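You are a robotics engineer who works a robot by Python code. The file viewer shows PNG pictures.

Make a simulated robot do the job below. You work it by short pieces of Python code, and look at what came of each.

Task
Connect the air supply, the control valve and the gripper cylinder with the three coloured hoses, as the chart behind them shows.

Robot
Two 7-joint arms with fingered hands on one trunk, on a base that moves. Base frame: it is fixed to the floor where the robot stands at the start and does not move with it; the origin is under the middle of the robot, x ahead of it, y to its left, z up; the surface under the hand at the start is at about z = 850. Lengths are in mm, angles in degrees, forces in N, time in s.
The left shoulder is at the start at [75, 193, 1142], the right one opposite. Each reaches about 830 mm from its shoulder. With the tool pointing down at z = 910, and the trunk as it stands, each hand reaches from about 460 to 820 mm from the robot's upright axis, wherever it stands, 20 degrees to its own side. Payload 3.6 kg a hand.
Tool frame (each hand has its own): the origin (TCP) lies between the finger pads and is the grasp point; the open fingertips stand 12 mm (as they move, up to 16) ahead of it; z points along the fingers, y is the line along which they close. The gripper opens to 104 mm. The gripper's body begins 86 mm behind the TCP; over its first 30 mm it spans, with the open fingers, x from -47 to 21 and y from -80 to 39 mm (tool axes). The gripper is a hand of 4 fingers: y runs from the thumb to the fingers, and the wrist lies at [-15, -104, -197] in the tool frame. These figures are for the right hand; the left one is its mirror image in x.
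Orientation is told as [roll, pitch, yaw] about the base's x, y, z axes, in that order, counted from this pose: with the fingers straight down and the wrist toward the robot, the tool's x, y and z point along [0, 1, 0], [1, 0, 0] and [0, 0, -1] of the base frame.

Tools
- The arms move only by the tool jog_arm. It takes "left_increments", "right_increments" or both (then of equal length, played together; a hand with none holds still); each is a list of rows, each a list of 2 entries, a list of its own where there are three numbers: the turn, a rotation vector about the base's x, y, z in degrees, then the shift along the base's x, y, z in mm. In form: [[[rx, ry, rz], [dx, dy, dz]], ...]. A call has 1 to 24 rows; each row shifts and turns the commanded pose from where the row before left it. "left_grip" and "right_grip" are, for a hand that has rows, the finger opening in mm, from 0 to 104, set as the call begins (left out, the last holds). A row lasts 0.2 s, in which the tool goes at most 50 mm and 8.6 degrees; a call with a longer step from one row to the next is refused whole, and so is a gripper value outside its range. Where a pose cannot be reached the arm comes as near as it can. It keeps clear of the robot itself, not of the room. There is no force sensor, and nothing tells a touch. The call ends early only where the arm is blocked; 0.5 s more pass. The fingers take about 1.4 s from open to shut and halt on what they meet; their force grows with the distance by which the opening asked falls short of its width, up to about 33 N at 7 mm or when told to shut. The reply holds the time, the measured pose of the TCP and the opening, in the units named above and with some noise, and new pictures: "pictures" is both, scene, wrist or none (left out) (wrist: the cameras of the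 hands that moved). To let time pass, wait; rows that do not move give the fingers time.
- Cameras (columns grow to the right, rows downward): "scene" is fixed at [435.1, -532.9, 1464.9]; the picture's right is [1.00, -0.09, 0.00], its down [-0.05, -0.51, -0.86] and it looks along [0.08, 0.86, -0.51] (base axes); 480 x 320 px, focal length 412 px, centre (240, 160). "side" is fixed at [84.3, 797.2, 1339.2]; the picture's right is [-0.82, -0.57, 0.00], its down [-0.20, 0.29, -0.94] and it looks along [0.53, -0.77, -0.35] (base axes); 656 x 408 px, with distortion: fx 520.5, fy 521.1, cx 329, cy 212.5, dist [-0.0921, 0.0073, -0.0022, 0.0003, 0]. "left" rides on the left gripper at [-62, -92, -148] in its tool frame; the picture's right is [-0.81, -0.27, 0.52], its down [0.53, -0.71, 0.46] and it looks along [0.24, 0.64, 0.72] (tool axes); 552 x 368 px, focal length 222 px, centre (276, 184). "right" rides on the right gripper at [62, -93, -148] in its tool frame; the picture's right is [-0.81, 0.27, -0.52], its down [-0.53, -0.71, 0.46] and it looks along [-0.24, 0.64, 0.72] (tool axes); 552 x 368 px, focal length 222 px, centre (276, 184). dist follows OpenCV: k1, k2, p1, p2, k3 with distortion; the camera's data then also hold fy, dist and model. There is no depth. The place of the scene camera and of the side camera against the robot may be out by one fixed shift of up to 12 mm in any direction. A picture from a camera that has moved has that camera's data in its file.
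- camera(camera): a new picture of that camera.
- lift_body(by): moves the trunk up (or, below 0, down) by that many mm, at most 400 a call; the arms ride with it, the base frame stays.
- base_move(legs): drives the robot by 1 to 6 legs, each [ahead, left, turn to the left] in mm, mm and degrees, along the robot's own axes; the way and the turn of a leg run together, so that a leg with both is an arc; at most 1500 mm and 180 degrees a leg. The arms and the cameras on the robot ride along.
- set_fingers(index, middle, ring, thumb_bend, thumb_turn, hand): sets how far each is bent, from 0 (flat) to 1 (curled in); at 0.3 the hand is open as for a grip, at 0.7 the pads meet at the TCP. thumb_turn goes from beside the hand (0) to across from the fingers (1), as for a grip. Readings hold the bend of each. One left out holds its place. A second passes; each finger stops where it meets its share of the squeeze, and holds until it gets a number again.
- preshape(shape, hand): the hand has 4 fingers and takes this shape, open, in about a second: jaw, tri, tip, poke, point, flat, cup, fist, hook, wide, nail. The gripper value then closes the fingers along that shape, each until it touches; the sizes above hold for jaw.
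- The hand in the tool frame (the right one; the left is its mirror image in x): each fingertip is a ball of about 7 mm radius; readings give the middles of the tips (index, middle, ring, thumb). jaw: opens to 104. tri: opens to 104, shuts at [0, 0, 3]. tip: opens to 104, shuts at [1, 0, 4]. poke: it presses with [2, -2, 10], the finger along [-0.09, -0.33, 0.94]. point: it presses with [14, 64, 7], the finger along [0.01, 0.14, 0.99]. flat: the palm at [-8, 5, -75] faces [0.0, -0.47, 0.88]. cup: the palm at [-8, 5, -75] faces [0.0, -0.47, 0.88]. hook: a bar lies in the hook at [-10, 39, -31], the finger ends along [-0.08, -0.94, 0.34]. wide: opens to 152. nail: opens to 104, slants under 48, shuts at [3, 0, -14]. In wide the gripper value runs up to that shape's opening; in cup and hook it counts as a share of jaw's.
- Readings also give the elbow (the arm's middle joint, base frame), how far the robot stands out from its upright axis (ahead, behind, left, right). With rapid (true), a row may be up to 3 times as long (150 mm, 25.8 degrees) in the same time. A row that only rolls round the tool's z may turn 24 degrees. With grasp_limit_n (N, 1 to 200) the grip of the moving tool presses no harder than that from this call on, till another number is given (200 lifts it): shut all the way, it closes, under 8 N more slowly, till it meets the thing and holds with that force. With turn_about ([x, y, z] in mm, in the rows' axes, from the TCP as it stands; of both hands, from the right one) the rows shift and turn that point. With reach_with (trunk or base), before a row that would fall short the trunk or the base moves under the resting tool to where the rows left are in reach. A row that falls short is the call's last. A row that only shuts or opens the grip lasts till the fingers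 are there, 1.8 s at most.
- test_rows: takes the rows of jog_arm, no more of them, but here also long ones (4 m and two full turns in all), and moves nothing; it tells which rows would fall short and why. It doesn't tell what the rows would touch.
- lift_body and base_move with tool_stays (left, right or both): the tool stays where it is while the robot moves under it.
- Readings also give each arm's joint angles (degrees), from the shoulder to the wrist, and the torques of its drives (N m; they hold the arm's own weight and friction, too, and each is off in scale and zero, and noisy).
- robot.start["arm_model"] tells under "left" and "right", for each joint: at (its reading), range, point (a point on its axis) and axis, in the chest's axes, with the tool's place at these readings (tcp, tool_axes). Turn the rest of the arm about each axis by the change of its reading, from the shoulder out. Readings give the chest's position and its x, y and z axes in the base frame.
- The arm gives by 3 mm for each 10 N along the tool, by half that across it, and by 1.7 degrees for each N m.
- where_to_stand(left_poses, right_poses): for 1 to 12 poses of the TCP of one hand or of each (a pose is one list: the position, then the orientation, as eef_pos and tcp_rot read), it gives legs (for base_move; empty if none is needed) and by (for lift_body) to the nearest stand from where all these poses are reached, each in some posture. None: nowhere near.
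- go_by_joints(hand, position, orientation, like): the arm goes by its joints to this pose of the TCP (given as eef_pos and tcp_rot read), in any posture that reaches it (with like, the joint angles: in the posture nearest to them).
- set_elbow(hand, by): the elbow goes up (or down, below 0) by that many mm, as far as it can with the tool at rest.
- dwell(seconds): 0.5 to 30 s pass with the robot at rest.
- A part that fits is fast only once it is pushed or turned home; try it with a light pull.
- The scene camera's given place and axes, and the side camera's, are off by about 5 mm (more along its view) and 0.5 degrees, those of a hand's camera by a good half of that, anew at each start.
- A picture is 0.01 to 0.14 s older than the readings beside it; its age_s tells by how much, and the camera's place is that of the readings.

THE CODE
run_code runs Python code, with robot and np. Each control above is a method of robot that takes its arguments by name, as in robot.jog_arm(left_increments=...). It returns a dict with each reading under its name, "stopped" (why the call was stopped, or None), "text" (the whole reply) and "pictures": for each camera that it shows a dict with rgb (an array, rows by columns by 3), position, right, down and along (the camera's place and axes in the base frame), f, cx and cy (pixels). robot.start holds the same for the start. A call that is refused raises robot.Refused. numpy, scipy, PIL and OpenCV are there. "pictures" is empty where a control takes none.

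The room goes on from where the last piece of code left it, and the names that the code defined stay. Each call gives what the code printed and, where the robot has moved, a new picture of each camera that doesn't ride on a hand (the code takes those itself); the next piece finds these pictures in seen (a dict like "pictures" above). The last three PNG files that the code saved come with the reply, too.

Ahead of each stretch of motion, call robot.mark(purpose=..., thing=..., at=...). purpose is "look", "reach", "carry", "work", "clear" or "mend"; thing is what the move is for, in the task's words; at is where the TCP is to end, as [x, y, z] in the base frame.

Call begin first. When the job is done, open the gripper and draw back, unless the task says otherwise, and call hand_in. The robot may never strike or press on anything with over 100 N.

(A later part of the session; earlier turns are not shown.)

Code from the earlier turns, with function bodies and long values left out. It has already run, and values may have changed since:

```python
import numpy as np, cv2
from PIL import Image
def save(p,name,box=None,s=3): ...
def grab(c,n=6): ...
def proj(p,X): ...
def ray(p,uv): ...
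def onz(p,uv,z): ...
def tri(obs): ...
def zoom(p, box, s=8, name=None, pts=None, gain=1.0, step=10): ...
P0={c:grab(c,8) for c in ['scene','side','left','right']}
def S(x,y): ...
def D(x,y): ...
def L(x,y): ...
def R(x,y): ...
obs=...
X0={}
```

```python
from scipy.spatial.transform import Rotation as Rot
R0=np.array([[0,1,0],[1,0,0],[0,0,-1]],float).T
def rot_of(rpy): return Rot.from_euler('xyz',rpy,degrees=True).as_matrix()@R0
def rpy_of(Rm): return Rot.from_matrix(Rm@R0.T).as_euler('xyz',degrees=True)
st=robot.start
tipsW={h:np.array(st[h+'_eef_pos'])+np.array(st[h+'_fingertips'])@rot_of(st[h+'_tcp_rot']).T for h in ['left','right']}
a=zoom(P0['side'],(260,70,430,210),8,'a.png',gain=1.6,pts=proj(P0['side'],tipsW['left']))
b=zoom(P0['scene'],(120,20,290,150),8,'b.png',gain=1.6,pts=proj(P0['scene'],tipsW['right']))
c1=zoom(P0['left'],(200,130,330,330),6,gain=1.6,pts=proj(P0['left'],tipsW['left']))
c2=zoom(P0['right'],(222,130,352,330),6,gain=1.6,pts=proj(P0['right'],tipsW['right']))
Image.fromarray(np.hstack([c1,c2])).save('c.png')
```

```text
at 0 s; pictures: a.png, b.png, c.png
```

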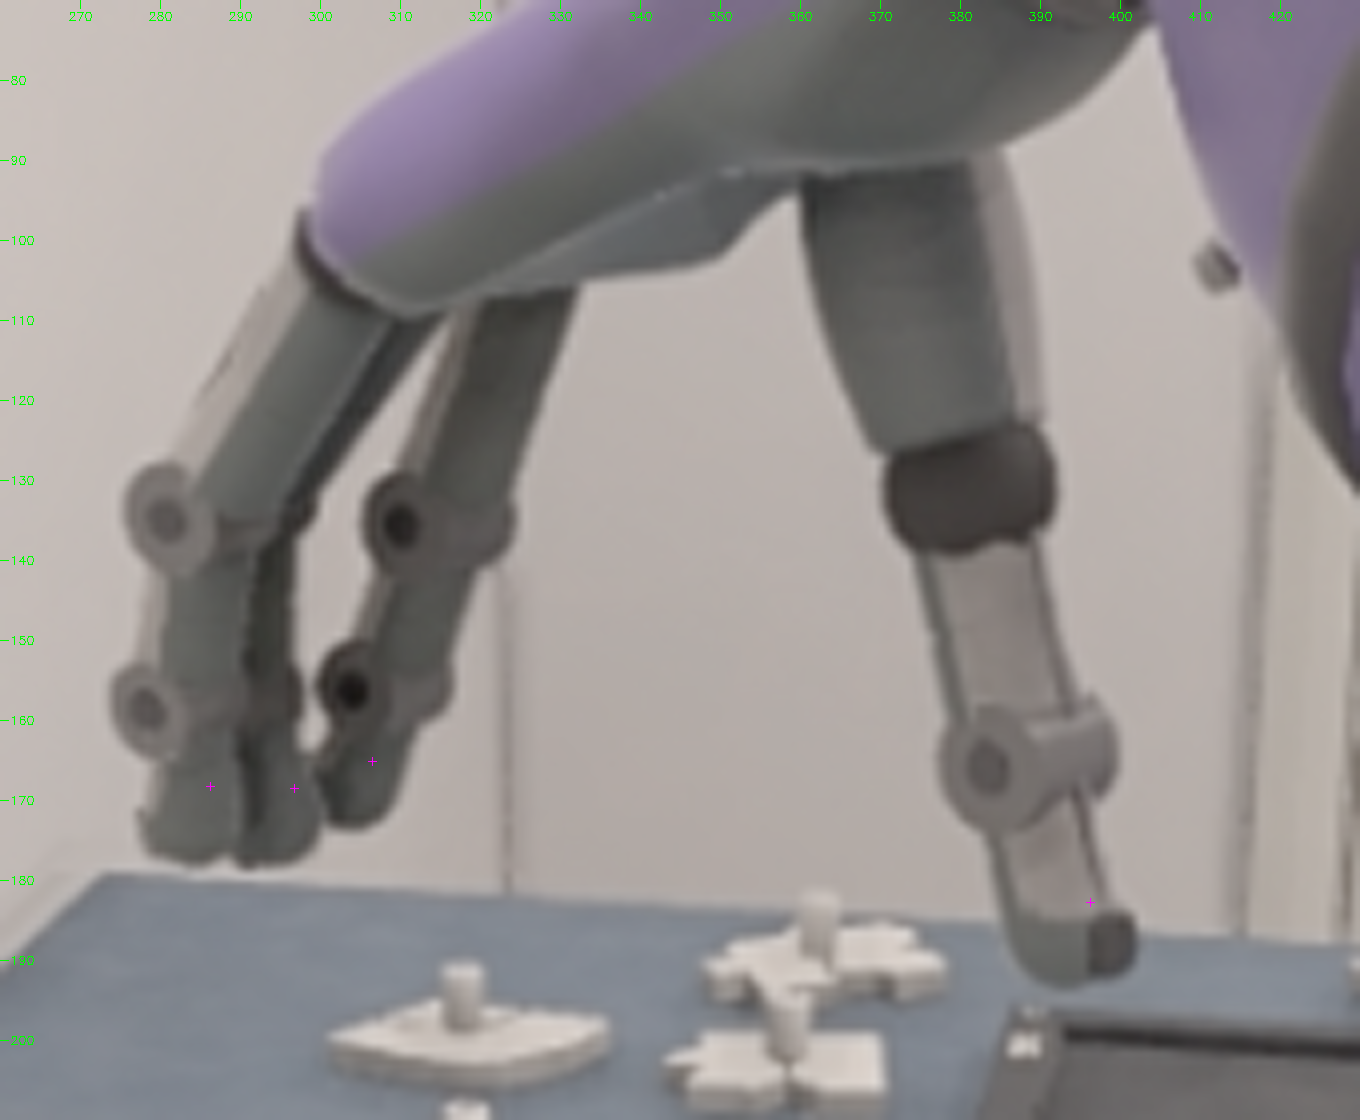

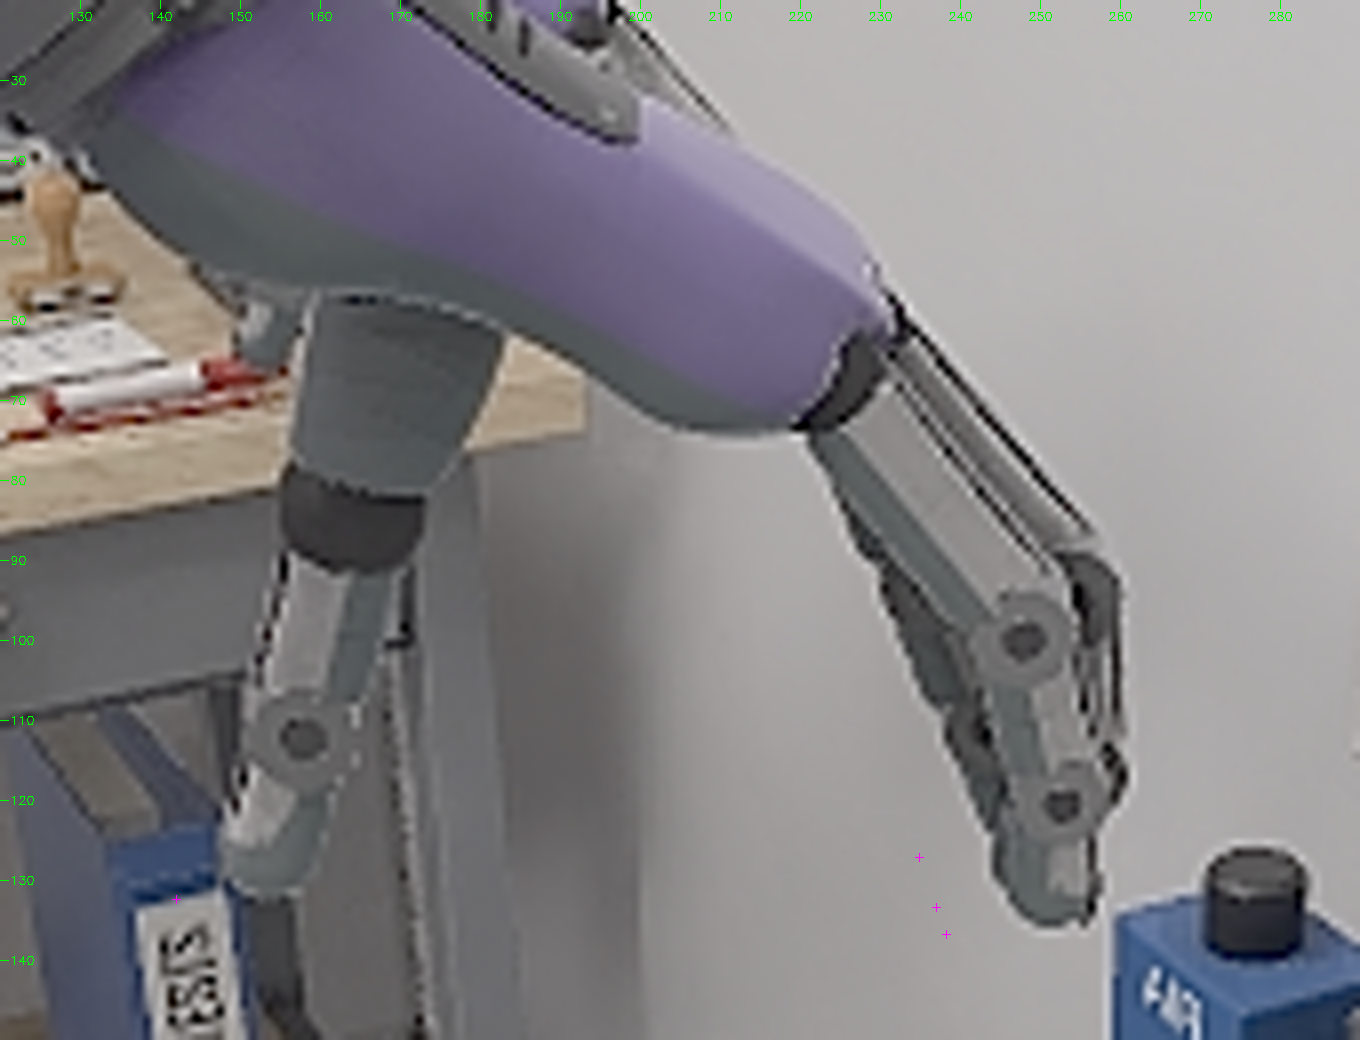

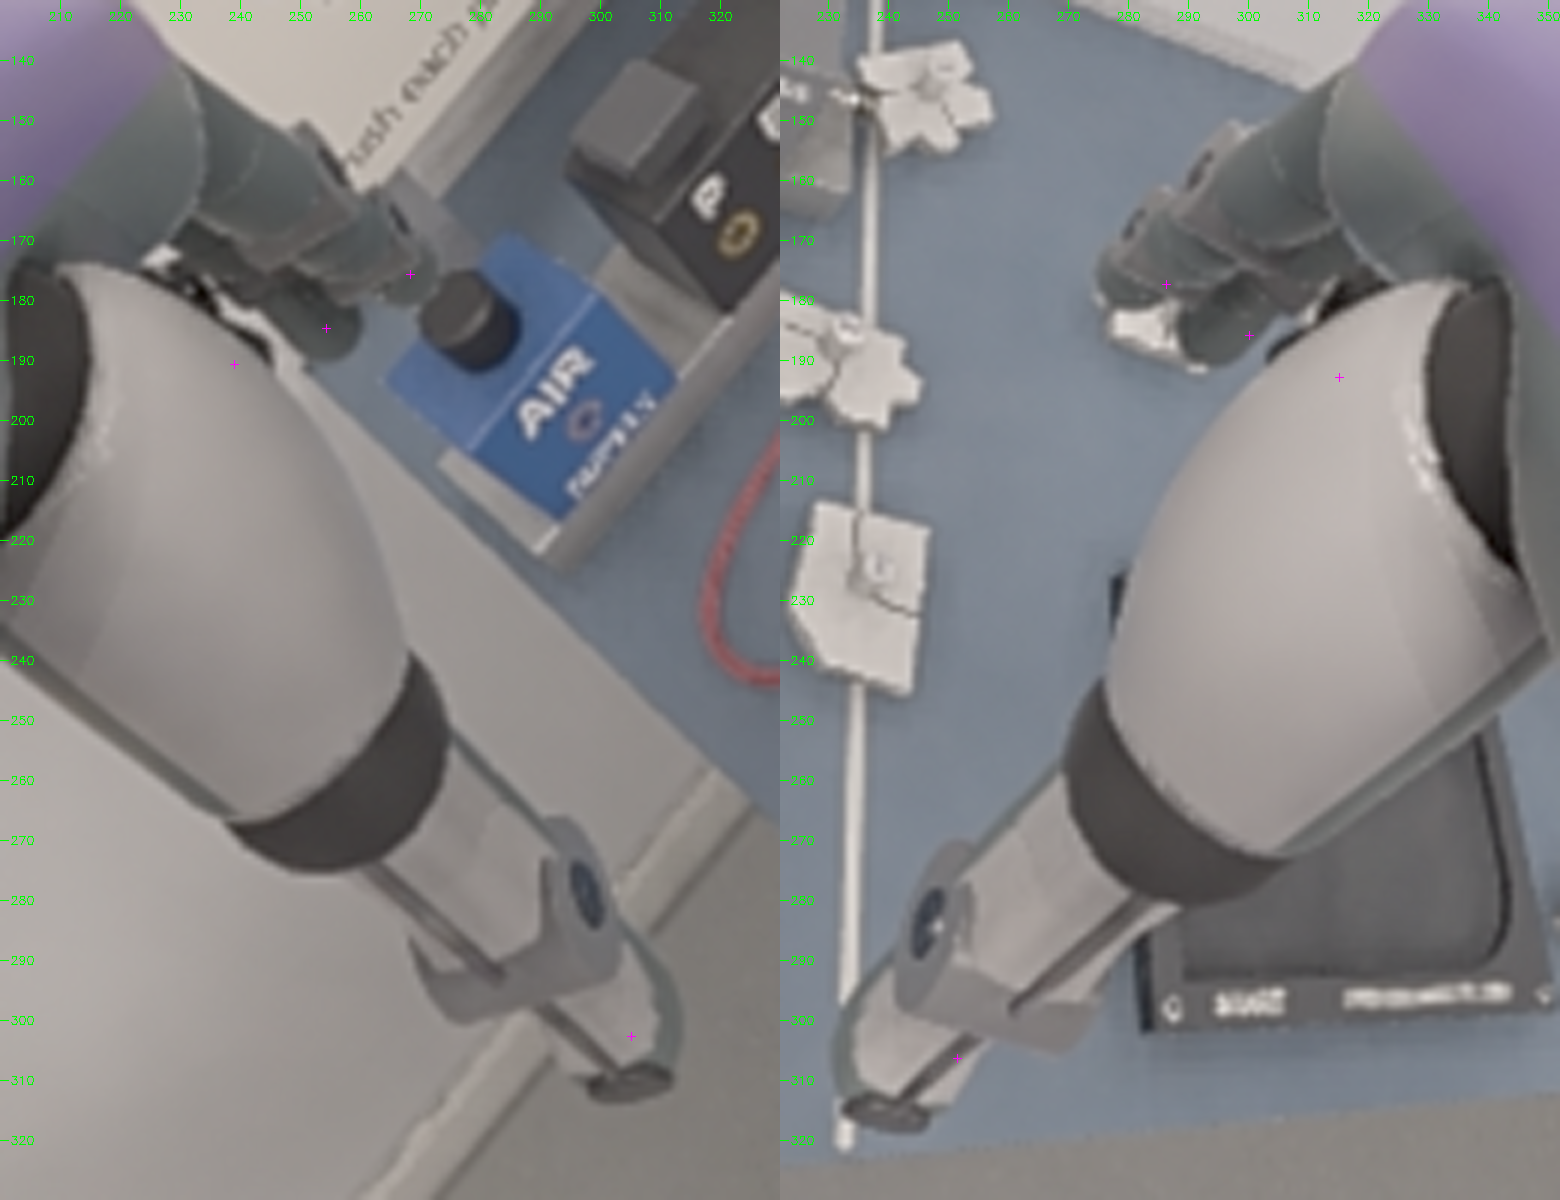

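```python
from scipy.optimize import least_squares
# camera correction: 6 params in camera's own axes (rotvec deg, shift mm)
def corr(p,c):
    M=np.stack([p['right'],p['down'],p['along']],1)
    U,_,Vt=np.linalg.svd(M); M=U@Vt
    M2=M@Rot.from_rotvec(np.radians(c[:3])).as_matrix()
    q=dict(p); q['position']=p['position']+M@c[3:6]; q['right'],q['down'],q['along']=M2.T
    return q
CAMS=['scene','side','left','right']
OBS=[]  # (cam name, picture, point name, uv, sigma)
for k,o in obs.items():
    for c,uv in o.items(): OBS.append((c,P0[c],k,np.array(uv,float),0.6 if k in('dotClose','redcorner','redcorner2','cylTL','cylTR') or k.endswith('t') else 0.35))
KNOWN=[] # (cam, picture, X, uv, sigma)
for i,uv in enumerate([(284,171.2),(293.5,171.5),(304,167.2),(392.5,186.3)]): KNOWN.append(('side',P0['side'],tipsW['left'][i],np.array(uv),1.2))
KNOWN+= [('scene',P0['scene'],tipsW['right'][2],np.array((250.7,129.8)),1.0),('scene',P0['scene'],tipsW['right'][3],np.array((153.8,126.2)),1.0)]
for i,uv in [(0,(266.5,174.5)),(1,(254,184)),(3,(304,301.5))]: KNOWN.append(('left',P0['left'],tipsW['left'][i],np.array(uv),1.5))
for i,uv in [(0,(280.7,175.5)),(1,(294,185)),(3,(241,304))]: KNOWN.append(('right',P0['right'],tipsW['right'][i],np.array(uv),1.5))
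def bundle(OBS,KNOWN,Xinit,C0=None,extra=None,verbose=True):
    names=sorted(set(o[2] for o in OBS)); idx={k:i for i,k in enumerate(names)}
    x0=np.concatenate([np.zeros(24) if C0 is None else np.concatenate([C0[c] for c in CAMS]),np.zeros(3)]+[Xinit[k] for k in names])
    def f(x):
        C={c:x[6*i:6*i+6] for i,c in enumerate(CAMS)}; sh=x[24:27]; Xs=x[27:].reshape(-1,3)
        cache={}
        def cp(c,p):
            if id(p) not in cache: cache[id(p)]=corr(p,C[c])
            return cache[id(p)]
        r=[]
        for c,p,k,uv,s in OBS: r+=list((proj(cp(c,p),Xs[idx[k]])[0]-uv)/s)
        for c,p,X,uv,s in KNOWN: r+=list((proj(cp(c,p),X)[0]-uv)/s)
        for c in CAMS:
            if c in('scene','side'):
                p=P0[c];M=np.stack([p['right'],p['down'],p['along']],1)
                r+=list(C[c][:3]/0.5)+list((C[c][3:]-M.T@sh)/np.array([4,4,8]))
            else: r+=list(C[c][:3]/0.4)+list(C[c][3:]/2.5)
        r+=list(sh/7)
        if extra: r+=list(extra({k:Xs[i] for k,i in idx.items()}))
        return np.array(r)
    s=least_squares(f,x0,loss='soft_l1',f_scale=2.0)
    x=s.x; C={c:x[6*i:6*i+6] for i,c in enumerate(CAMS)}; X={k:x[27+3*i:30+3*i] for k,i in idx.items()}
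    if verbose:
        print('rms',np.sqrt(np.mean(s.fun**2)),'shift',x[24:27].round(1))
        for c in CAMS: print(c,C[c].round(2))
    return C,X,s
PORTS=['AIR','P','R','A','B','OPEN','CLOSE']
def extra0(X):
    r=[]
    zs=np.array([X[k][2] for k in ['y1','y2','b1','b2','r1','r2','y1c','y2c','b1c','b2c','r1c','r2c'] if k in X]); 
    if len(zs): r+=list((zs-zs.mean())/0.4)+[(zs.mean()-856)/3]
    Q=np.array([X[k] for k in PORTS]); r+=list((Q[:,2]-Q[:,2].mean())/0.2)
    d=Q[-1]-Q[0]; nn=np.array([-d[1],d[0],0]); nn/=np.linalg.norm(nn); r+=list(((Q-Q[0])@nn)[1:-1]/0.3)
    return r
C,X1,s=bundle(OBS,KNOWN,X0,extra=extra0)
for k in obs: print(k,X1[k].round(1))
print(s.fun[2*len(OBS):2*len(OBS)+2*len(KNOWN)].round(1))
Q=np.array([X1[k] for k in PORTS]); print(np.linalg.norm(np.diff(Q,axis=0),axis=1).round(1)); d=Q[-1]-Q[0]; print(np.degrees(np.arctan2(d[0],-d[1])))
for k in ['y1','y2','b1','b2','r1','r2']:
    v=X1[k+'t']-X1[k+'c']; print(k,np.degrees(np.arctan2(v[1],v[0])).round(1),np.linalg.norm(X1[k+'t']-X1[k]).round(1),np.linalg.norm(X1[k+'c']-X1[k]).round(1))
```

```text
rms 1.4868890549888496 shift [-6.9 -0.9  0.4]
scene [ -0.67  -0.48   0.25 -10.62   2.48   4.21]
side [ 0.07 -0.22  0.02  5.42 -2.33 -1.31]
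left [-0.08  0.38 -0.03 -0.24 -0.14 -2.68]
right [-0.32  0.03 -0.31  5.79  0.13 -0.79]
AIR [571.5 391.8 913.1]
P [608.8 304.9 913. ]
R [624.4 268.4 913. ]
A [640.2 231.5 913. ]
B [656.  194.4 913.1]
OPEN [689.5 116.2 913. ]
CLOSE [725.1  33.2 913.1]
y1 [316.1 166.9 856.1]
y2 [336.8 133.  856.1]
b1 [375.9  51.2 856.4]
b2 [413.5  40.3 856.4]
r1 [607.6 131.5 856.3]
r2 [640.9 152.  856.3]
y1t [295.3 153.4 855.7]
y2t [315.6 119.5 855.3]
b1t [369.4  26.7 855.4]
b2t [406.9  16.7 854.9]
r1t [622.2 112.  853.6]
r2t [655.2 131.7 854.3]
y1c [330.9 175.3 856.1]
y2c [351.7 141.7 856.1]
b1c [381.1  68.1 856.3]
b2c [418.9  57.6 856.5]
r1c [598.  146.1 856.3]
r2c [630.9 167.4 856.2]
knob3 [499.5 112.3 882.3]
cylTL [680.1 144.4 954.8]
cylTR [736.8   8.6 955.6]
dotClose [ 777.4   98.8 1151.3]
redcorner [ 777.9   98.9 1066.3]
redcorner2 [ 709.8  255.  1068.1]
[ 16.6  -2.7   0.4  -0.1 -17.2   3.4   0.2  -0.4  -0.2  -0.1  -0.6  -0.4
   0.5   0.8  -0.3   0.4  -0.3  -0.8  -0.1   0.4   0.3  -0.2   0.9  -0.1]
[94.6 39.7 40.1 40.2 85.1 90.4]
23.174876071722196
y1 -148.5 24.8 17.0
y2 -148.4 25.2 17.3
b1 -105.7 25.4 17.7
b2 -106.4 24.6 18.1
r1 -54.5 24.5 17.5
r2 -55.7 25.0 18.3
at 0 s; pictures: none, as the robot has not moved
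```

```python
KNOWN[0]=('side',P0['side'],tipsW['left'][2],KNOWN[0][3],1.2); KNOWN[2]=('side',P0['side'],tipsW['left'][0],KNOWN[2][3],1.2)
C,X1,s=bundle(OBS,KNOWN,X0,extra=extra0)
for k in PORTS+['y1','y2','b1','b2','r1','r2']: print(k,X1[k].round(1))
print(s.fun[2*len(OBS):2*len(OBS)+2*len(KNOWN)].round(1))
AM=st['arm_model']
def fk(h,q,chest=None):
    m=AM[h]; Rm=np.eye(3); t=np.zeros(3); pts=[]
    for i in range(7):
        a=np.array(m['axis'][i]);a/=np.linalg.norm(a); p=np.array(m['point'][i])
        pts.append(Rm@p+t)
        Ri=Rot.from_rotvec(a*np.radians(q[i]-m['at'][i])).as_matrix()
        t=t+Rm@(p-Ri@p); Rm=Rm@Ri
    pos=Rm@np.array(m['tcp'])+t; Rt=Rm@np.array(m['tool_axes']).T
    cp,cR=chest if chest is not None else CH0
    return cp+cR@pos,cR@Rt,np.array([cp+cR@p for p in pts])
CH0=(np.array(st['chest position']),np.array(st['chest axes']).T)
print(fk('left',st['left_joint angles'])[:2],fk('left',st['left_joint angles'])[2].round())
def ik(h,pos,Rm,q0,chest=None,w=0.02):
    rg=np.array(AM[h]['range']); mid=rg.mean(1); half=(rg[:,1]-rg[:,0])/2
    def f(q):
        p,Rt,_=fk(h,q,chest)
        return np.concatenate([p-pos,3*np.degrees(Rot.from_matrix(Rt@Rm.T).as_rotvec()),w*(q-q0)*0.3,1.0*((q-mid)/half)**4])
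    s=least_squares(f,np.clip(q0,rg[:,0]+1.01,rg[:,1]-1.01),bounds=(rg[:,0]+1,rg[:,1]-1),max_nfev=60)
    return s.x,np.linalg.norm(s.fun[:6])
def grasp_R(yaw_plug,theta,roll=0,hand='left',side='index'):
    # plug direction d; tilt theta: fingers lean toward pin; roll about d
    d=np.array([np.cos(np.radians(yaw_plug)),np.sin(np.radians(yaw_plug)),0]); th=np.radians(theta)
    z=d*np.sin(th)+np.array([0,0,-1])*np.cos(th); e=d*np.cos(th)+np.array([0,0,1])*np.sin(th)
    sgn=-1 if (hand=='left')==(side=='index') else 1
    x=sgn*e; y=np.cross(z,x)
    return Rot.from_rotvec(d*np.radians(roll)).as_matrix()@np.stack([x,y,z],1)
YN=23.2; nN=np.array([np.cos(np.radians(YN)),np.sin(np.radians(YN)),0]); uN=np.array([-nN[1],nN[0],0]); zN=np.array([0,0,1.])
PY=dict(y1=-148.5,y2=-148.4,b1=-105.7,b2=-106.4,r1=-55,r2=-55.7)
q0=np.array(st['left_joint angles'])
for th in [15,30]:
  print('theta',th)
  for k in PY:
    q,e=ik('left',X1[k],grasp_R(PY[k],th),q0); print(k,q.round(),round(e,1),fk('left',q)[2][3].round())
  for roll in [0,20,40]:
   for k in ['AIR','A','CLOSE']:
    q,e=ik('left',X1[k]-14*nN,grasp_R(YN,th,-roll),np.array([50,60,40,90,100,-90,-60.])); print(k,roll,q.round(),round(e,1),fk('left',q)[2][[3,6]].round().tolist())
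```

```text
rms 0.5497057370657733 shift [-6.9 -0.8  0.4]
scene [ -0.68  -0.47   0.24 -10.66   2.45   4.19]
side [ 0.07 -0.22  0.02  5.32 -2.24 -1.37]
left [-0.08  0.37 -0.02 -0.21 -0.12 -2.59]
right [-0.32  0.03 -0.3   5.74  0.16 -0.69]
AIR [571.7 391.9 912.9]
P [609.  305.  912.9]
R [624.6 268.4 912.9]
A [640.4 231.5 912.9]
B [656.1 194.5 912.9]
OPEN [689.7 116.3 912.8]
CLOSE [725.2  33.2 912.9]
y1 [316.2 167.  855.9]
y2 [336.9 133.  856. ]
b1 [376.   51.3 856.2]
b2 [413.6  40.4 856.3]
r1 [607.7 131.5 856.1]
r2 [641.  152.1 856.1]
[-0.4 -0.   0.5 -0.1 -0.   0.6  0.3 -0.5 -0.3 -0.2 -0.6 -0.4  0.5  0.8
 -0.3  0.4 -0.3 -0.8 -0.1  0.4  0.3 -0.2  0.9 -0.1]
(array([ 373.51101493,  351.05677984, 1183.05567565]), array([[-3.97302942e-05,  1.00004355e+00, -2.13432895e-03],
       [ 9.99999917e-01, -2.12769417e-05, -5.19599951e-04],
       [-5.42186422e-04, -2.13431828e-03, -1.00004337e+00]])) [[  76.  124. 1141.]
 [  76.  192. 1141.]
 [  75.  285. 1151.]
 [  91.  500. 1196.]
 [ 155.  474. 1264.]
 [ 269.  366. 1381.]
 [ 302.  366. 1337.]]
theta 15
y1 [ 26.  64.  -7. 136.  86. -68. -11.] 0.0 [ 96. 471. 999.]
y2 [ 40.  57. -19. 134.  80. -72.  -5.] 0.0 [134. 449. 970.]
b1 [-30. 146.  18. 143. 163.  43. -24.] 33.8 [ 318.  359. 1250.]
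b2 [-31. 146.  22. 135. 163.  34. -23.] 38.0 [ 320.  358. 1247.]
r1 [-54. 145.  63. 101.  47. -66. 123.] 0.0 [ 345.  352. 1158.]
r2 [-54. 145.  63.  93.  50. -60. 116.] 0.0 [ 346.  351. 1157.]
AIR 0 [  76.   -8.   23.   88.  -65. -105.   72.] 0.0 [[319.0, 158.0, 946.0], [537.0, 299.0, 1057.0]]
A 0 [  85.  -15.    7.   63.  -60. -114.   99.] 0.0 [[340.0, 115.0, 991.0], [606.0, 139.0, 1057.0]]
CLOSE 0 [111. -22. -35.  11.  -3. -98. 140.] 48.1 [[360.0, 61.0, 1122.0], [631.0, -30.0, 1059.0]]
AIR 20 [  96.   58.  -59.   93.   56. -106.  145.] 0.0 [[251.0, 445.0, 1078.0], [516.0, 349.0, 1073.0]]
A 20 [  83.  -15.   16.   77.  -48. -114.   96.] 0.0 [[335.0, 120.0, 980.0], [585.0, 188.0, 1073.0]]
CLOSE 20 [112. -20.  -2.  11. -22. -93. 139.] 16.8 [[369.0, 82.0, 1131.0], [648.0, -1.0, 1071.0]]
AIR 40 [ 76.  61. -32.  93.  64. -98. 139.] 0.0 [[211.0, 458.0, 1044.0], [494.0, 400.0, 1069.0]]
A 40 [  89.   37.  -43.   86.   52. -104.  153.] 0.0 [[311.0, 364.0, 1024.0], [563.0, 240.0, 1069.0]]
CLOSE 40 [100.  -6. -30.  42.  20. -98. 146.] 0.0 [[375.0, 147.0, 1060.0], [648.0, 41.0, 1069.0]]
theta 30
y1 [ 32.  60. -10. 125.  99. -75. -14.] 0.0 [109. 459. 980.]
y2 [ 42.  54. -19. 123.  94. -76.  -9.] 0.0 [142. 439. 959.]
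b1 [ 41.  46. -31. 140.  43. -68.  53.] 0.0 [144. 407. 923.]
b2 [-49. 128.  50. 133.  22. -31. 114.] 0.0 [ 287.  423. 1161.]
r1 [ 65.  33. -39. 108.  16. -79.  88.] 0.0 [251. 345. 930.]
r2 [ 62.  24. -26.  99.  14. -76.  72.] 0.0 [253. 307. 909.]
AIR 0 [  65.   -5.   15.  100.  -56. -101.   84.] 0.0 [[279.0, 170.0, 903.0], [505.0, 285.0, 1038.0]]
A 0 [  75.  -13.   -3.   77.  -58. -110.  107.] 0.0 [[311.0, 122.0, 945.0], [573.0, 125.0, 1038.0]]
CLOSE 0 [113. -22. -88.  12.  41. -95. 154.] 31.1 [[353.0, 48.0, 1109.0], [621.0, -51.0, 1040.0]]
AIR 20 [  72.   52.  -30.  105.   32. -112.  148.] 0.0 [[231.0, 428.0, 1004.0], [486.0, 329.0, 1055.0]]
A 20 [  73.  -12.    4.   89.  -43. -110.  108.] 0.0 [[305.0, 130.0, 936.0], [555.0, 168.0, 1055.0]]
CLOSE 20 [109. -22. -19.  15. 163.  92. -28.] 1.3 [[362.0, 67.0, 1111.0], [638.0, -29.0, 1055.0]]
AIR 40 [  58.   50.   -8.  105.   41. -103.  145.] 0.0 [[197.0, 428.0, 973.0], [466.0, 375.0, 1055.0]]
A 40 [  71.   17.  -15.   97.   12. -114.  144.] 0.0 [[294.0, 277.0, 932.0], [535.0, 214.0, 1055.0]]
CLOSE 40 [ 87. -22.  -0.  56. 153.  96. -38.] 0.0 [[336.0, 76.0, 1009.0], [620.0, 16.0, 1055.0]]
at 0 s; pictures: none, as the robot has not moved
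```

```python
def rodr(a,t):
    K=np.array([[0,-a[2],a[1]],[a[2],0,-a[0]],[-a[1],a[0],0]]); t=np.asarray(t)[...,None,None]
    return np.eye(3)+np.sin(t)*K+(1-np.cos(t))*(K@K)
def ang_about(a,v,w):
    v=v-(v@a)[...,None]*a; w=w-(w@a)[...,None]*a
    return np.arctan2(np.cross(v,w)@a,np.sum(v*w,-1))
def dec3(Rm,a1,a2,a3):
    c=(Rm@a3)@a1; A=a1@a3-(a1@a2)*(a2@a3); B=a1@np.cross(a2,a3); c=c-(a1@a2)*(a2@a3)
    ph=np.arctan2(B,A); ac=np.arccos(np.clip(c/np.hypot(A,B),-1,1)); out=[]
    for t2 in (ph+ac,ph-ac):
        R2=rodr(a2,t2); t1=ang_about(a1,R2@a3,Rm@a3)
        Rr=np.swapaxes(rodr(a1,t1)@R2,-1,-2)@Rm
        t3=ang_about(a3,np.broadcast_to(a2,Rr.shape[:-1]),Rr@a2)
        out.append(np.stack([t1,t2,t3],-1))
    return out
def allik(h,pos,Rm,chest=None,ns=72):
    m=AM[h]; cp,cR=chest if chest is not None else CH0
    U,_,Vt=np.linalg.svd(cR); cR=U@Vt
    ax=np.array(m['axis']); ax=ax/np.linalg.norm(ax,axis=1)[:,None]; pt=np.array(m['point']); at=np.array(m['at']); rg=np.array(m['range'])
    T0=np.array(m['tool_axes']).T; Rt=cR.T@Rm@T0.T; p=cR.T@(pos-cp)
    Sx,E,W0=pt[1],pt[3],pt[5]; W=p+Rt@(W0-np.array(m['tcp'])); dist=np.linalg.norm(W-Sx)
    q4=np.linspace(rg[3,0],rg[3,1],143); Ws=E+rodr(ax[3],np.radians(q4-at[3]))@(W0-E); ds=np.linalg.norm(Ws-Sx,axis=1)
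    i0=ds.argmax()
    if dist>ds[i0] or dist<ds[-1]: return np.zeros((0,7)),np.zeros((0,3))
    q4v=np.interp(-dist,-ds[i0:],q4[i0:]); R4=rodr(ax[3],np.radians(q4v-at[3])); W1=E+R4@(W0-E)
    v=(W1-Sx)/dist; w=(W-Sx)/dist; Ra=Rot.align_vectors([w],[v])[0].as_matrix()
    Rs=rodr(w,np.linspace(0,2*np.pi,ns,endpoint=False))@Ra
    Rw=np.swapaxes(Rs@R4,-1,-2)@Rt; el=cp+(Sx+Rs@(E-Sx))@cR.T
    Qs=[];Es=[]
    for a in dec3(Rs,*ax[:3]):
        for b in dec3(Rw,*ax[4:]):
            q=np.concatenate([np.degrees(a)+at[:3],np.full((ns,1),q4v),np.degrees(b)+at[4:]],1); q=(q+180)%360-180
            ok=np.all((q>rg[:,0])&(q<rg[:,1]),1); Qs.append(q[ok]);Es.append(el[ok])
    return np.concatenate(Qs),np.concatenate(Es)
def margin(h,q): 
    rg=np.array(AM[h]['range']); return np.minimum(q-rg[:,0],rg[:,1]-q).min(-1)
def chest_at(bx,by,hd,dz=0):
    Rz=Rot.from_euler('z',hd,degrees=True).as_matrix(); return (np.array([bx,by,dz])+Rz@(CH0[0]-[0.8,0.6,0]),Rz@CH0[1])
def best(h,pos,Rm,ch,br=True):
    Q,E=allik(h,pos,Rm,ch)
    ok=(E[:,2]>950)&((Q[:,5]<0) if br else True)
    if not ok.any(): return -1,None,None
    m=margin(h,Q[ok]); i=m.argmax(); return m[i],Q[ok][i],E[ok][i]
# table edge
Pc={c:corr(P0[c],C[c]) for c in CAMS}
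for uv in [(111,206.5),(158,318)]: X=onz(Pc['scene'],uv,850); print('edge',X.round(),X@nN,X@uN)
for uv in [(467.5,191),(494,406)]: X=onz(Pc['side'],uv,850); print('edge',X.round(),X@nN,X@uN)
print('face n',[round(X1[k]@nN,1) for k in PORTS],'u',[round(X1[k]@uN,1) for k in PORTS])
import time
t=time.time()
res=[]
for th in [25,35]:
 for hd in [0,23,35,50]:
  for du in [0,-100,-200,-300]:
   for dn in [0,-60]:
    b=uN*du+nN*dn; ch=chest_at(b[0],b[1],hd)
    mp=[best('left',X1[k],grasp_R(PY[k],th),ch)[0] for k in ['y1','b1','b2','r1','r2']]
    mi=[best('left',X1[k]-14*nN,grasp_R(YN,th,0),ch)[0] for k in ['AIR','P','B','OPEN','CLOSE']]
    res.append((min(mp+mi),th,hd,du,dn,np.round(mp).tolist(),np.round(mi).tolist()))
for r in sorted(res,key=lambda r:-r[0])[:25]: print(r)
print(time.time()-t)
```

```text
edge [179. 291. 850.] 279.1041352760413 196.89868782099376
edge [319. -43. 850.] 275.7929216216058 -165.13696337154295
edge [ 590. -660.  850.] 282.5416911257556 -839.3073535753624
edge [215. 212. 850.] 280.8826382960437 110.03469023574408
face n [np.float64(679.8), np.float64(679.9), np.float64(679.8), np.float64(679.8), np.float64(679.7), np.float64(679.7), np.float64(679.7)] u [np.float64(135.0), np.float64(40.4), np.float64(0.7), np.float64(-39.5), np.float64(-79.7), np.float64(-164.8), np.float64(-255.2)]
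(np.float64(16.153174362798723), 35, 23, -300, -60, [23.0, 38.0, 43.0, 63.0, 65.0], [43.0, 33.0, 24.0, 21.0, 16.0])
(np.float64(15.91531496676032), 25, 23, -300, 0, [33.0, 19.0, 22.0, 44.0, 56.0], [38.0, 29.0, 20.0, 17.0, 16.0])
(np.float64(14.776252710508487), 25, 0, -300, -60, [29.0, 22.0, 25.0, 45.0, 56.0], [41.0, 33.0, 22.0, 18.0, 15.0])
(np.float64(12.138337947549303), 25, 0, -200, -60, [36.0, 12.0, 17.0, 41.0, 52.0], [32.0, 24.0, 17.0, 14.0, 16.0])
(np.float64(10.700073798882272), 35, 0, -200, -60, [31.0, 19.0, 24.0, 41.0, 52.0], [28.0, 19.0, 11.0, 11.0, 14.0])
(np.float64(9.329096921041895), 35, 23, -300, 0, [26.0, 26.0, 30.0, 46.0, 57.0], [36.0, 25.0, 15.0, 11.0, 9.0])
(np.float64(8.438460451216457), 35, 0, -300, -60, [24.0, 30.0, 33.0, 47.0, 58.0], [40.0, 29.0, 18.0, 12.0, 8.0])
(np.float64(6.3294815777360895), 35, 35, -300, 0, [25.0, 33.0, 38.0, 56.0, 57.0], [39.0, 30.0, 20.0, 17.0, 6.0])
(np.float64(4.71182858047905), 25, 0, -300, 0, [32.0, 13.0, 14.0, 30.0, 40.0], [38.0, 27.0, 14.0, 8.0, 5.0])
(np.float64(4.4802713928863795), 35, 23, -200, 0, [35.0, 18.0, 23.0, 43.0, 54.0], [25.0, 17.0, 11.0, 9.0, 4.0])
(np.float64(1.8211223178504952), 35, 0, -300, 0, [27.0, 20.0, 22.0, 33.0, 42.0], [37.0, 24.0, 10.0, 4.0, 2.0])
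(np.float64(1.295602667905996), 25, 0, -200, 0, [29.0, 1.0, 5.0, 26.0, 36.0], [26.0, 16.0, 7.0, 5.0, 5.0])
(np.float64(0.7614758652417493), 35, 0, -100, 0, [27.0, 3.0, 9.0, 28.0, 37.0], [12.0, 5.0, 1.0, 1.0, 5.0])
(-1, 25, 0, 0, 0, [15.0, 2.0, 10.0, 38.0, 46.0], [8.0, 5.0, 5.0, 14.0, -1.0])
(-1, 25, 0, 0, -60, [28.0, 13.0, 21.0, 52.0, 58.0], [18.0, 15.0, 19.0, -1.0, -1.0])
(-1, 25, 0, -100, 0, [19.0, -1.0, 4.0, 29.0, 38.0], [16.0, 8.0, 4.0, 5.0, 13.0])
(-1, 25, 0, -100, -60, [32.0, 9.0, 16.0, 43.0, 54.0], [23.0, 19.0, 14.0, 17.0, -1.0])
(-1, 25, 23, 0, 0, [31.0, 19.0, 28.0, 34.0, 32.0], [17.0, 16.0, -1.0, -1.0, -1.0])
(-1, 25, 23, 0, -60, [46.0, 31.0, 40.0, 28.0, 23.0], [27.0, -1.0, -1.0, -1.0, -1.0])
(-1, 25, 23, -100, 0, [31.0, 12.0, 19.0, 49.0, 48.0], [21.0, 17.0, 16.0, -1.0, -1.0])
(-1, 25, 23, -100, -60, [44.0, 24.0, 32.0, 45.0, 40.0], [31.0, 27.0, -1.0, -1.0, -1.0])
(-1, 25, 23, -200, 0, [38.0, 12.0, 17.0, 44.0, 54.0], [29.0, 21.0, 16.0, 16.0, -1.0])
(-1, 25, 23, -200, -60, [38.0, 24.0, 31.0, 59.0, 54.0], [37.0, 32.0, 25.0, -1.0, -1.0])
(-1, 25, 23, -300, -60, [30.0, 31.0, 35.0, 61.0, 63.0], [45.0, 38.0, 31.0, 27.0, -1.0])
(-1, 25, 35, 0, 0, [42.0, 28.0, 35.0, 16.0, 12.0], [18.0, -1.0, -1.0, -1.0, -1.0])
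2.442293405532837
at 0 s; pictures: none, as the robot has not moved
```

```python
def chest_at(bx,by,hd,dz=0,pitch=30.1,dx=0):
    Rz=Rot.from_euler('z',hd,degrees=True).as_matrix(); return (np.array([bx,by,dz])+Rz@(CH0[0]-[0.8-dx,0.6,0]),Rz@Rot.from_euler('y',pitch,degrees=True).as_matrix())
for th in [25,35]:
 for (hd,du,dn) in [(0,0,0),(0,-150,0),(23,-150,0),(23,-230,0),(23,-300,-20)]:
  for dz,pitch,dx in [(0,30,0),(100,20,-40),(160,5,-90)]:
    b=uN*du+nN*dn; ch=chest_at(b[0],b[1],hd,dz,pitch,dx)
    mp=[best('left',X1[k],grasp_R(PY[k],th),ch)[0] for k in ['y1','b1','b2','r1','r2']]
    mi=[best('left',X1[k]-14*nN,grasp_R(YN,th,0),ch)[0] for k in ['AIR','P','B','OPEN','CLOSE']]
    print(th,hd,du,dn,dz,np.round(mp).tolist(),np.round(mi).tolist())
b=uN*-300+nN*-20; ch=chest_at(b[0],b[1],23)
for k in PORTS:
    m,q,e=best('left',X1[k]-14*nN,grasp_R(YN,30,0),ch); print(k,round(m),q.round(),round(e@nN),round(e@uN),round(e[2]))
for k in PY:
    m,q,e=best('left',X1[k],grasp_R(PY[k],30,0),ch); print(k,round(m),q.round(),round(e@nN),round(e@uN),round(e[2]))
poses=[list(X1[k]+[0,0,5])+list(rpy_of(grasp_R(PY[k],30))) for k in PY]+[list(X1[k]-14*nN)+list(rpy_of(grasp_R(YN,30))) for k in PORTS if k!='R']
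print(robot.where_to_stand(left_poses=[[float(v) for v in p] for p in poses])['text'])
rs=[robot.camera(camera='left') for i in range(10)]
print(rs[0].keys()); print(np.std([r['pictures']['left']['position'] for r in rs],0),np.std([r['pictures']['left']['along'] for r in rs],0))
```

```text
25 0 0 0 0 [15.0, 2.0, 10.0, 38.0, 46.0] [8.0, 5.0, 5.0, 14.0, -1.0]
25 0 0 0 100 [34.0, 22.0, 29.0, 58.0, 57.0] [21.0, 17.0, 19.0, -1.0, -1.0]
25 0 0 0 160 [55.0, 41.0, 50.0, 46.0, 38.0] [30.0, -1.0, -1.0, -1.0, -1.0]
25 0 -150 0 0 [23.0, -1.0, 4.0, 27.0, 36.0] [21.0, 12.0, 5.0, 7.0, 6.0]
25 0 -150 0 100 [40.0, 17.0, 22.0, 46.0, 56.0] [30.0, 24.0, 18.0, 16.0, -1.0]
25 0 -150 0 160 [51.0, 35.0, 41.0, 69.0, 59.0] [38.0, 33.0, 29.0, -1.0, -1.0]
25 23 -150 0 0 [34.0, 11.0, 17.0, 45.0, 55.0] [25.0, 19.0, 15.0, 10.0, -1.0]
25 23 -150 0 100 [48.0, 30.0, 37.0, 50.0, 45.0] [33.0, 28.0, 13.0, -1.0, -1.0]
25 23 -150 0 160 [45.0, 50.0, 58.0, 35.0, -1.0] [-1, -1, -1, -1, -1]
25 23 -230 0 0 [39.0, 13.0, 18.0, 43.0, 54.0] [31.0, 23.0, 17.0, 15.0, 7.0]
25 23 -230 0 100 [42.0, 32.0, 37.0, 60.0, 55.0] [39.0, 32.0, 27.0, 11.0, -1.0]
25 23 -230 0 160 [38.0, 52.0, 59.0, 45.0, -1.0] [-1, -1, -1, -1, -1]
25 23 -300 -20 0 [32.0, 22.0, 27.0, 50.0, 62.0] [40.0, 32.0, 24.0, 20.0, 19.0]
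25 23 -300 -20 100 [34.0, 41.0, 46.0, 64.0, 53.0] [32.0, 41.0, 33.0, 21.0, -1.0]
25 23 -300 -20 160 [12.0, 62.0, 64.0, 29.0, -1.0] [-1, -1, -1, -1, -1]
35 0 0 0 0 [23.0, 6.0, 13.0, 35.0, 44.0] [4.0, 2.0, 7.0, 6.0, -1.0]
35 0 0 0 100 [43.0, 26.0, 33.0, 57.0, 59.0] [25.0, 20.0, 16.0, -1.0, -1.0]
35 0 0 0 160 [52.0, 46.0, 55.0, 49.0, 41.0] [33.0, 27.0, -1.0, -1.0, -1.0]
35 0 -150 0 0 [31.0, 5.0, 9.0, 27.0, 36.0] [18.0, 8.0, 1.0, 1.0, 6.0]
35 0 -150 0 100 [42.0, 24.0, 29.0, 47.0, 57.0] [34.0, 27.0, 21.0, 18.0, 17.0]
35 0 -150 0 160 [43.0, 42.0, 48.0, 68.0, 58.0] [41.0, 35.0, 30.0, -1.0, -1.0]
35 23 -150 0 0 [38.0, 16.0, 23.0, 44.0, 55.0] [21.0, 13.0, 10.0, 12.0, -1.0]
35 23 -150 0 100 [40.0, 36.0, 43.0, 53.0, 48.0] [33.0, 27.0, 20.0, -1.0, -1.0]
35 23 -150 0 160 [35.0, 58.0, 58.0, 38.0, -1.0] [-1, -1, -1, -1, -1]
35 23 -230 0 0 [33.0, 20.0, 25.0, 43.0, 54.0] [28.0, 20.0, 11.0, 9.0, 12.0]
35 23 -230 0 100 [33.0, 40.0, 45.0, 63.0, 57.0] [39.0, 32.0, 24.0, 20.0, -1.0]
35 23 -230 0 160 [26.0, 62.0, 63.0, 42.0, -1.0] [-1, -1, -1, -1, -1]
35 23 -300 -20 0 [26.0, 30.0, 34.0, 51.0, 63.0] [38.0, 27.0, 19.0, 14.0, 14.0]
35 23 -300 -20 100 [26.0, 50.0, 55.0, 66.0, 50.0] [47.0, 40.0, 31.0, 27.0, -1.0]
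35 23 -300 -20 160 [-1.0, 56.0, 56.0, 15.0, -1.0] [-1, -1, -1, -1, -1]
AIR 39 [116.  50. -96.  71.  44. -75. 133.] 280 110 1123
P 30 [117.  42. -97.  78.  43. -85. 142.] 307 79 1123
R 26 [118.  38. -99.  78.  45. -88. 146.] 320 59 1127
A 22 [ 119.   33. -101.   78.   47.  -90.  150.] 334 36 1131
B 20 [117.  28. -96.  76.  44. -95. 151.] 345 11 1119
OPEN 17 [117.  15. -98.  69.  47. -98. 155.] 364 -55 1121
CLOSE 16 [ 118.   -1. -100.   54.   52.  -98.  156.] 367 -144 1123
y1 29 [110.  72. -99.  83. 134. -86. -69.] 180 178 1114
y2 32 [107.  70. -94.  88. 132. -82. -63.] 189 173 1107
b1 26 [-33. 103.  35. 118. 131. -30. -25.] 142 192 1158
b2 30 [ 46.  60. -21. 114.  94. -65.  -3.] 129 155 988
r1 50 [ 75.  48. -47.  94.  51. -52.  59.] 232 107 996
r2 62 [ 80.  42. -48.  82.  56. -51.  49.] 257 84 998
legs: [[150.0, -225.0, 0.0]]
by: 0.0
dict_keys(['stopped', 'text', 'taken', 'pictures'])
[5.68434189e-14 0.00000000e+00 2.27373675e-13] [1.11022302e-16 0.00000000e+00 1.11022302e-16]
at 0 s; pictures: scene, side
```

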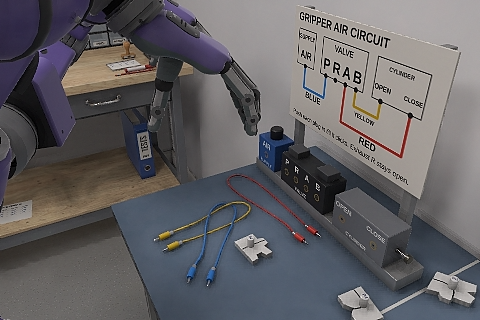

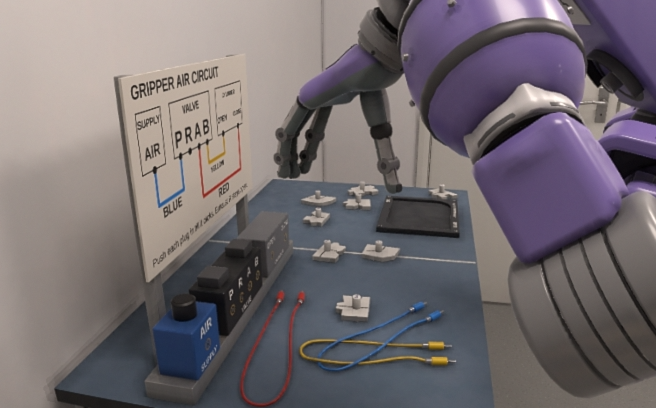

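```python
from scipy.spatial.transform import Slerp
from scipy.interpolate import PchipInterpolator
LAST=dict(st); CMD={}
def meas(h,r=None):
    r=r or LAST; return np.array(r[h+'_eef_pos'],float),rot_of(r[h+'_tcp_rot'])
for h in ['left','right']: CMD[h]=meas(h)
def path_rows(start,wps,vmax=40,wmax=7.5,n=None,ease=True):
    Ps=np.array([start[0]]+[w[0] for w in wps],float); Rs=Rot.from_matrix([start[1]]+[w[1] for w in wps])
    cost=[max(np.linalg.norm(Ps[i+1]-Ps[i])/vmax,np.degrees((Rs[i+1]*Rs[i].inv()).magnitude())/wmax,1e-3) for i in range(len(wps))]
    T=np.concatenate([[0],np.cumsum(cost)]); fp=PchipInterpolator(T,Ps) if len(wps)>1 else (lambda t: Ps[0]+(Ps[1]-Ps[0])*(np.asarray(t)[:,None]/T[1])); fr=Slerp(T,Rs)
    N=n or max(1,int(np.ceil(T[-1]+(1.2 if ease and T[-1]>1 else 0))))
    while True:
        w=np.ones(N)
        if ease and N>=3: w[0]=0.6; w[-1]=0.4
        if ease and N>=6: w[-2]=0.8
        t=np.clip(np.concatenate([[0],np.cumsum(w)])/w.sum()*T[-1],0,T[-1])
        pp=fp(t); rr=fr(t)
        rows=[[np.degrees((rr[i+1]*rr[i].inv()).as_rotvec()).round(4).tolist(),(pp[i+1]-pp[i]).round(3).tolist()] for i in range(N)]
        if max(np.linalg.norm(r[0]) for r in rows)<8.5 and max(np.linalg.norm(r[1]) for r in rows)<49.5: return rows
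        N+=1
def apply_rows(pose,rows):
    p,Rm=pose; p=p.copy()
    for a,b in rows: p=p+b; Rm=Rot.from_rotvec(np.radians(a)).as_matrix()@Rm
    return p,Rm
def nuz(p): return np.array([p@nN,p@uN,p[2]]).round(1)
def W(n,u,z): return n*nN+u*uN+z*zN
def report(r,h='left'):
    p,Rm=meas(h,r); e=Rot.from_matrix(Rm@CMD[h][1].T).as_rotvec()
    print('t',r['time'],'stop',r['stopped'],'nuz',nuz(p),'err(nuz)',nuz(p-CMD[h][0]),'roterr',nuz(np.degrees(e)),'gap',r[h+'_finger_gap'])
    print('  q',r[h+'_joint angles'],'elbow',nuz(np.array(r[h+'_elbow'])),'tips',r[h+'_fingertips'],'bend',r[h+'_bend'])
LOG=[]
def run_rows(h,rows,grip=None,quiet=False,**kw):
    global LAST
    for i in range(0,len(rows),24):
        ch=rows[i:i+24]; a={h+'_increments':ch}
        if grip is not None: a[h+'_grip']=grip
        r=robot.jog_arm(**a,**kw); CMD[h]=apply_rows(CMD[h],ch); LAST=r; LOG.append(r)
        if r['stopped']: print(r['text']); break
    if not quiet: report(r,h)
    return r
def go(h,wps,grip=None,vmax=40,wmax=7.5,n=None,**kw):
    return run_rows(h,path_rows(CMD[h],wps,vmax,wmax,n),grip,**kw)
def test(h,wps,start=None,**kw):
    rows=path_rows(start or CMD[h],wps,**kw); print(len(rows),'rows:',robot.test_rows(**{h+'_increments':rows[:24]})['text'])
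park=(np.array([500,-380,1070.]),rot_of([0,-40,0]))
test('right',[park])
Q,E=allik('right',*park); m=margin('right',Q); 
for i in range(0,len(Q),4): print(Q[i].round(),E[i].round(),m[i].round())
```

```text
11 rows: every row is in reach
right fingertips at the last pose, as now bent (base frame): [[547.0, -372.0, 1104.0], [548.0, -389.0, 1104.0], [546.0, -406.0, 1107.0], [456.0, -378.0, 1030.0]]
[ 106.  105.  -75.  132. -153.   29. -110.] [  24. -501. 1162.] 11.0
[ 167.  109. -125.  132. -137.   40. -137.] [  35. -496. 1071.] 3.0
[ 37. 133. -34. 132. 144.  33. -23.] [  77. -433. 1342.] 12.0
[  91.  107.  -63.  132. -159.   27. -101.] [  25. -499. 1184.] 5.0
[ 155.  107. -116.  132.   40.  -37.   48.] [  30. -499. 1094.] 12.0
[ 37. 133. -34. 132. -36. -33. 157.] [  77. -433. 1342.] 12.0
[ 55. 118. -39. 132. -11. -26. 122.] [  41. -476. 1271.] 12.0
[ 91. 107. -63. 132.  21. -27.  79.] [  25. -499. 1184.] 12.0
[ -13.   71.   55.  132. -137.   40. -137.] [  35. -496. 1071.] 12.0
[  17.   58.   37.  132. -132.   54. -155.] [  65. -468.  991.] 12.0
[  33.   44.   34.  132. -131.   68. -169.] [ 113. -421.  929.] 3.0
[  61.   12.   42.  132. -143.   98.  160.] [ 248. -278.  893.] 12.0
[  74.   -0.   51.  132. -153.  108.  143.] [ 304. -215.  927.] 7.0
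[123. -19.  90. 132. 162. 112.  83.] [ 380. -119. 1158.] 2.0
[142. -17. 105. 132. 150. 105.  65.] [ 364. -130. 1247.] 6.0
[159. -10. 118. 132. 140.  94.  50.] [ 329. -163. 1324.] 11.0
[-57.  75.  91. 132.  32. -32.  62.] [  25. -502. 1139.] 9.0
[ -3.  68.  48. 132.  45. -44.  38.] [  41. -491. 1050.] 12.0
[ 22.  55.  36. 132.  49. -57.  21.] [  76. -458.  973.] 12.0
[ 37.  40.  34. 132.  48. -72.   7.] [ 127. -407.  917.] 12.0
[ 49.  26.  37. 132.  44. -85.  -6.] [ 186. -344.  890.] 12.0
[ 61.  12.  42. 132.  37. -98. -20.] [ 248. -278.  893.] 12.0
[  74.   -0.   51.  132.   27. -108.  -37.] [ 304. -215.  927.] 7.0
[  88.  -10.   61.  132.   13. -114.  -56.] [ 348. -164.  988.] 1.0
[ 123.  -19.   90.  132.  -18. -112.  -97.] [ 380. -119. 1158.] 3.0
[ 142.  -17.  105.  132.  -30. -105. -115.] [ 364. -130. 1247.] 6.0
[ 159.  -10.  118.  132.  -40.  -94. -130.] [ 329. -163. 1324.] 11.0
at 0 s; pictures: scene, side
```

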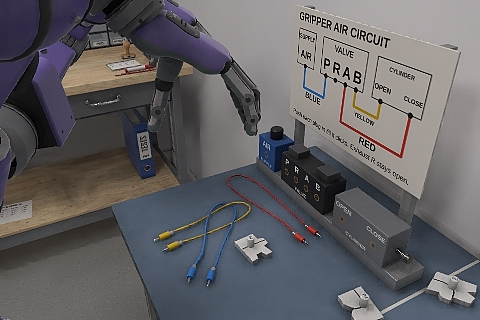

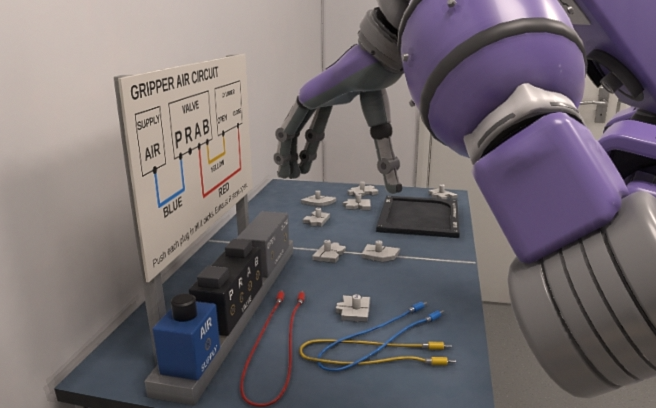

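```python
park=(np.array([510,-410,1040.]),rot_of([0,-30,0]))
robot.mark(purpose="clear",thing="idle right hand, out of the way of the hoses",at=park[0].tolist())
r=go('right',[park])
tgt=W(-20,-300,0); print('target',tgt)
robot.mark(purpose="reach",thing="red hose: stand square to the bench",at=W(355,50,1185).round().tolist())
r=robot.base_move(legs=[[35,-296,23.2]]); LAST=r
print(r['text'])
```

```text
t 3.0 stop None nuz [ 310.6 -576.6 1039.2] err(nuz) [ 3.3  1.2 -0.8] roterr [-0.2  0.2  0.1] gap 103.7
  q [-9.9, 75.6, 51.6, 122.8, 56.5, -43.6, 31.3] elbow [-149.2 -478.4 1087.8] tips [[6.2, 58.0, 3.5], [-11.3, 59.3, 3.8], [-27.9, 59.4, 0.0], [-0.3, -59.4, 2.1]] bend [0.3, 0.3, 0.3, 0.3, 0.97]
target [  99.79986609 -283.61943997    0.        ]
time: 6.2
left_eef_pos: [295.7, 190.1, 1184.9]
left_tcp_rot: [0.0, 0.0, 23.4]
left_finger_gap: 103.6
left_shape: jaw
left_bend: [0.3, 0.3, 0.3, 0.3, 0.97]
left_fingertips: [[-5.9, 58.0, 3.8], [11.4, 58.4, 3.8], [28.1, 59.7, -0.1], [-0.3, -58.9, 2.4]]
left_joint angles: [37.0, 96.4, 41.6, 119.2, 100.4, -97.1, 33.7]
left_joint torques: [4.82, 12.42, 5.31, -3.58, -0.35, 0.72, -0.2]
left_elbow: [-22.5, 215.7, 1196.9]
right_eef_pos: [725.1, -452.8, 1040.2]
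right_tcp_rot: [-0.3, -29.9, 23.6]
right_finger_gap: 103.7
right_shape: jaw
right_bend: [0.3, 0.3, 0.3, 0.3, 0.97]
right_fingertips: [[6.2, 58.0, 3.5], [-11.3, 59.3, 3.8], [-27.9, 59.4, 0.0], [-0.3, -59.4, 2.1]]
right_joint angles: [-9.9, 75.6, 51.6, 122.9, 56.4, -43.6, 31.4]
right_joint torques: [5.85, 8.14, 7.31, 0.73, -0.42, 0.91, 0.08]
right_elbow: [340.9, -720.9, 1087.9]
trunk travel left (down, up): [-374.0, 162.0]
robot x, y, heading: [93.9, -283.6, 23.5]
stands out: [574.0, 266.0, 569.0, 566.0]
chest position: [147.9, -257.7, 1150.7]
chest axes: [[0.7941, 0.3425, -0.502], [-0.3964, 0.9181, -0.0006], [0.4607, 0.1994, 0.8648]]
at 6 s; pictures: scene, side
```

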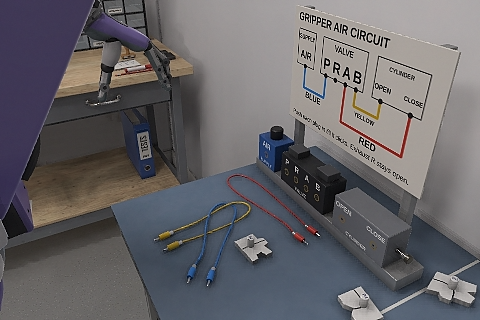

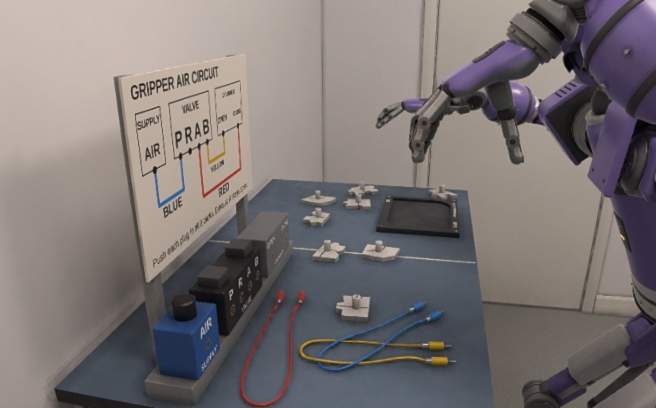

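```python
CH0b=(np.array(LAST['chest position']),np.array(LAST['chest axes']).T)
robot.mark(purpose="reach",thing="red hose, first plug",at=(X1['r1']+[0,0,6]).round().tolist())
r=robot.preshape(shape='tip',hand='left'); LAST=r
for h in ['left','right']: CMD[h]=meas(h)
report(r)
PL1=grab('left',4); PS=grab('side',4); PC=grab('scene',4)
zoom(PL1,(0,0,552,368),3,'a.png',gain=1.3,step=20)
zoom(PS,(380,40,560,180),7,'b.png',gain=1.5)
TH=25
Rg=grasp_R(PY['r1'],TH)
test('left',[(X1['r1']+[0,0,70],Rg)])
```

```text
t 7.2 stop None nuz [ 347.6   55.3 1184.4] err(nuz) [0. 0. 0.] roterr [0. 0. 0.] gap 97.6
  q [37.0, 96.4, 41.6, 119.3, 100.4, -97.1, 33.7] elbow [  64.3  207.1 1196.9] tips [[0.1, 58.1, 3.0], [9.9, -4.0, -46.3], [25.3, -6.4, -51.1], [-0.3, -58.9, 2.4]] bend [0.31, 0.92, 0.93, 0.3, 0.97]
12 rows: every row is in reach
left fingertips at the last pose, as now bent (base frame): [[655.0, 165.0, 925.0], [587.0, 153.0, 965.0], [575.0, 166.0, 966.0], [558.0, 97.0, 925.0]]
at 10 s; pictures: scene, side, a.png, b.png
```

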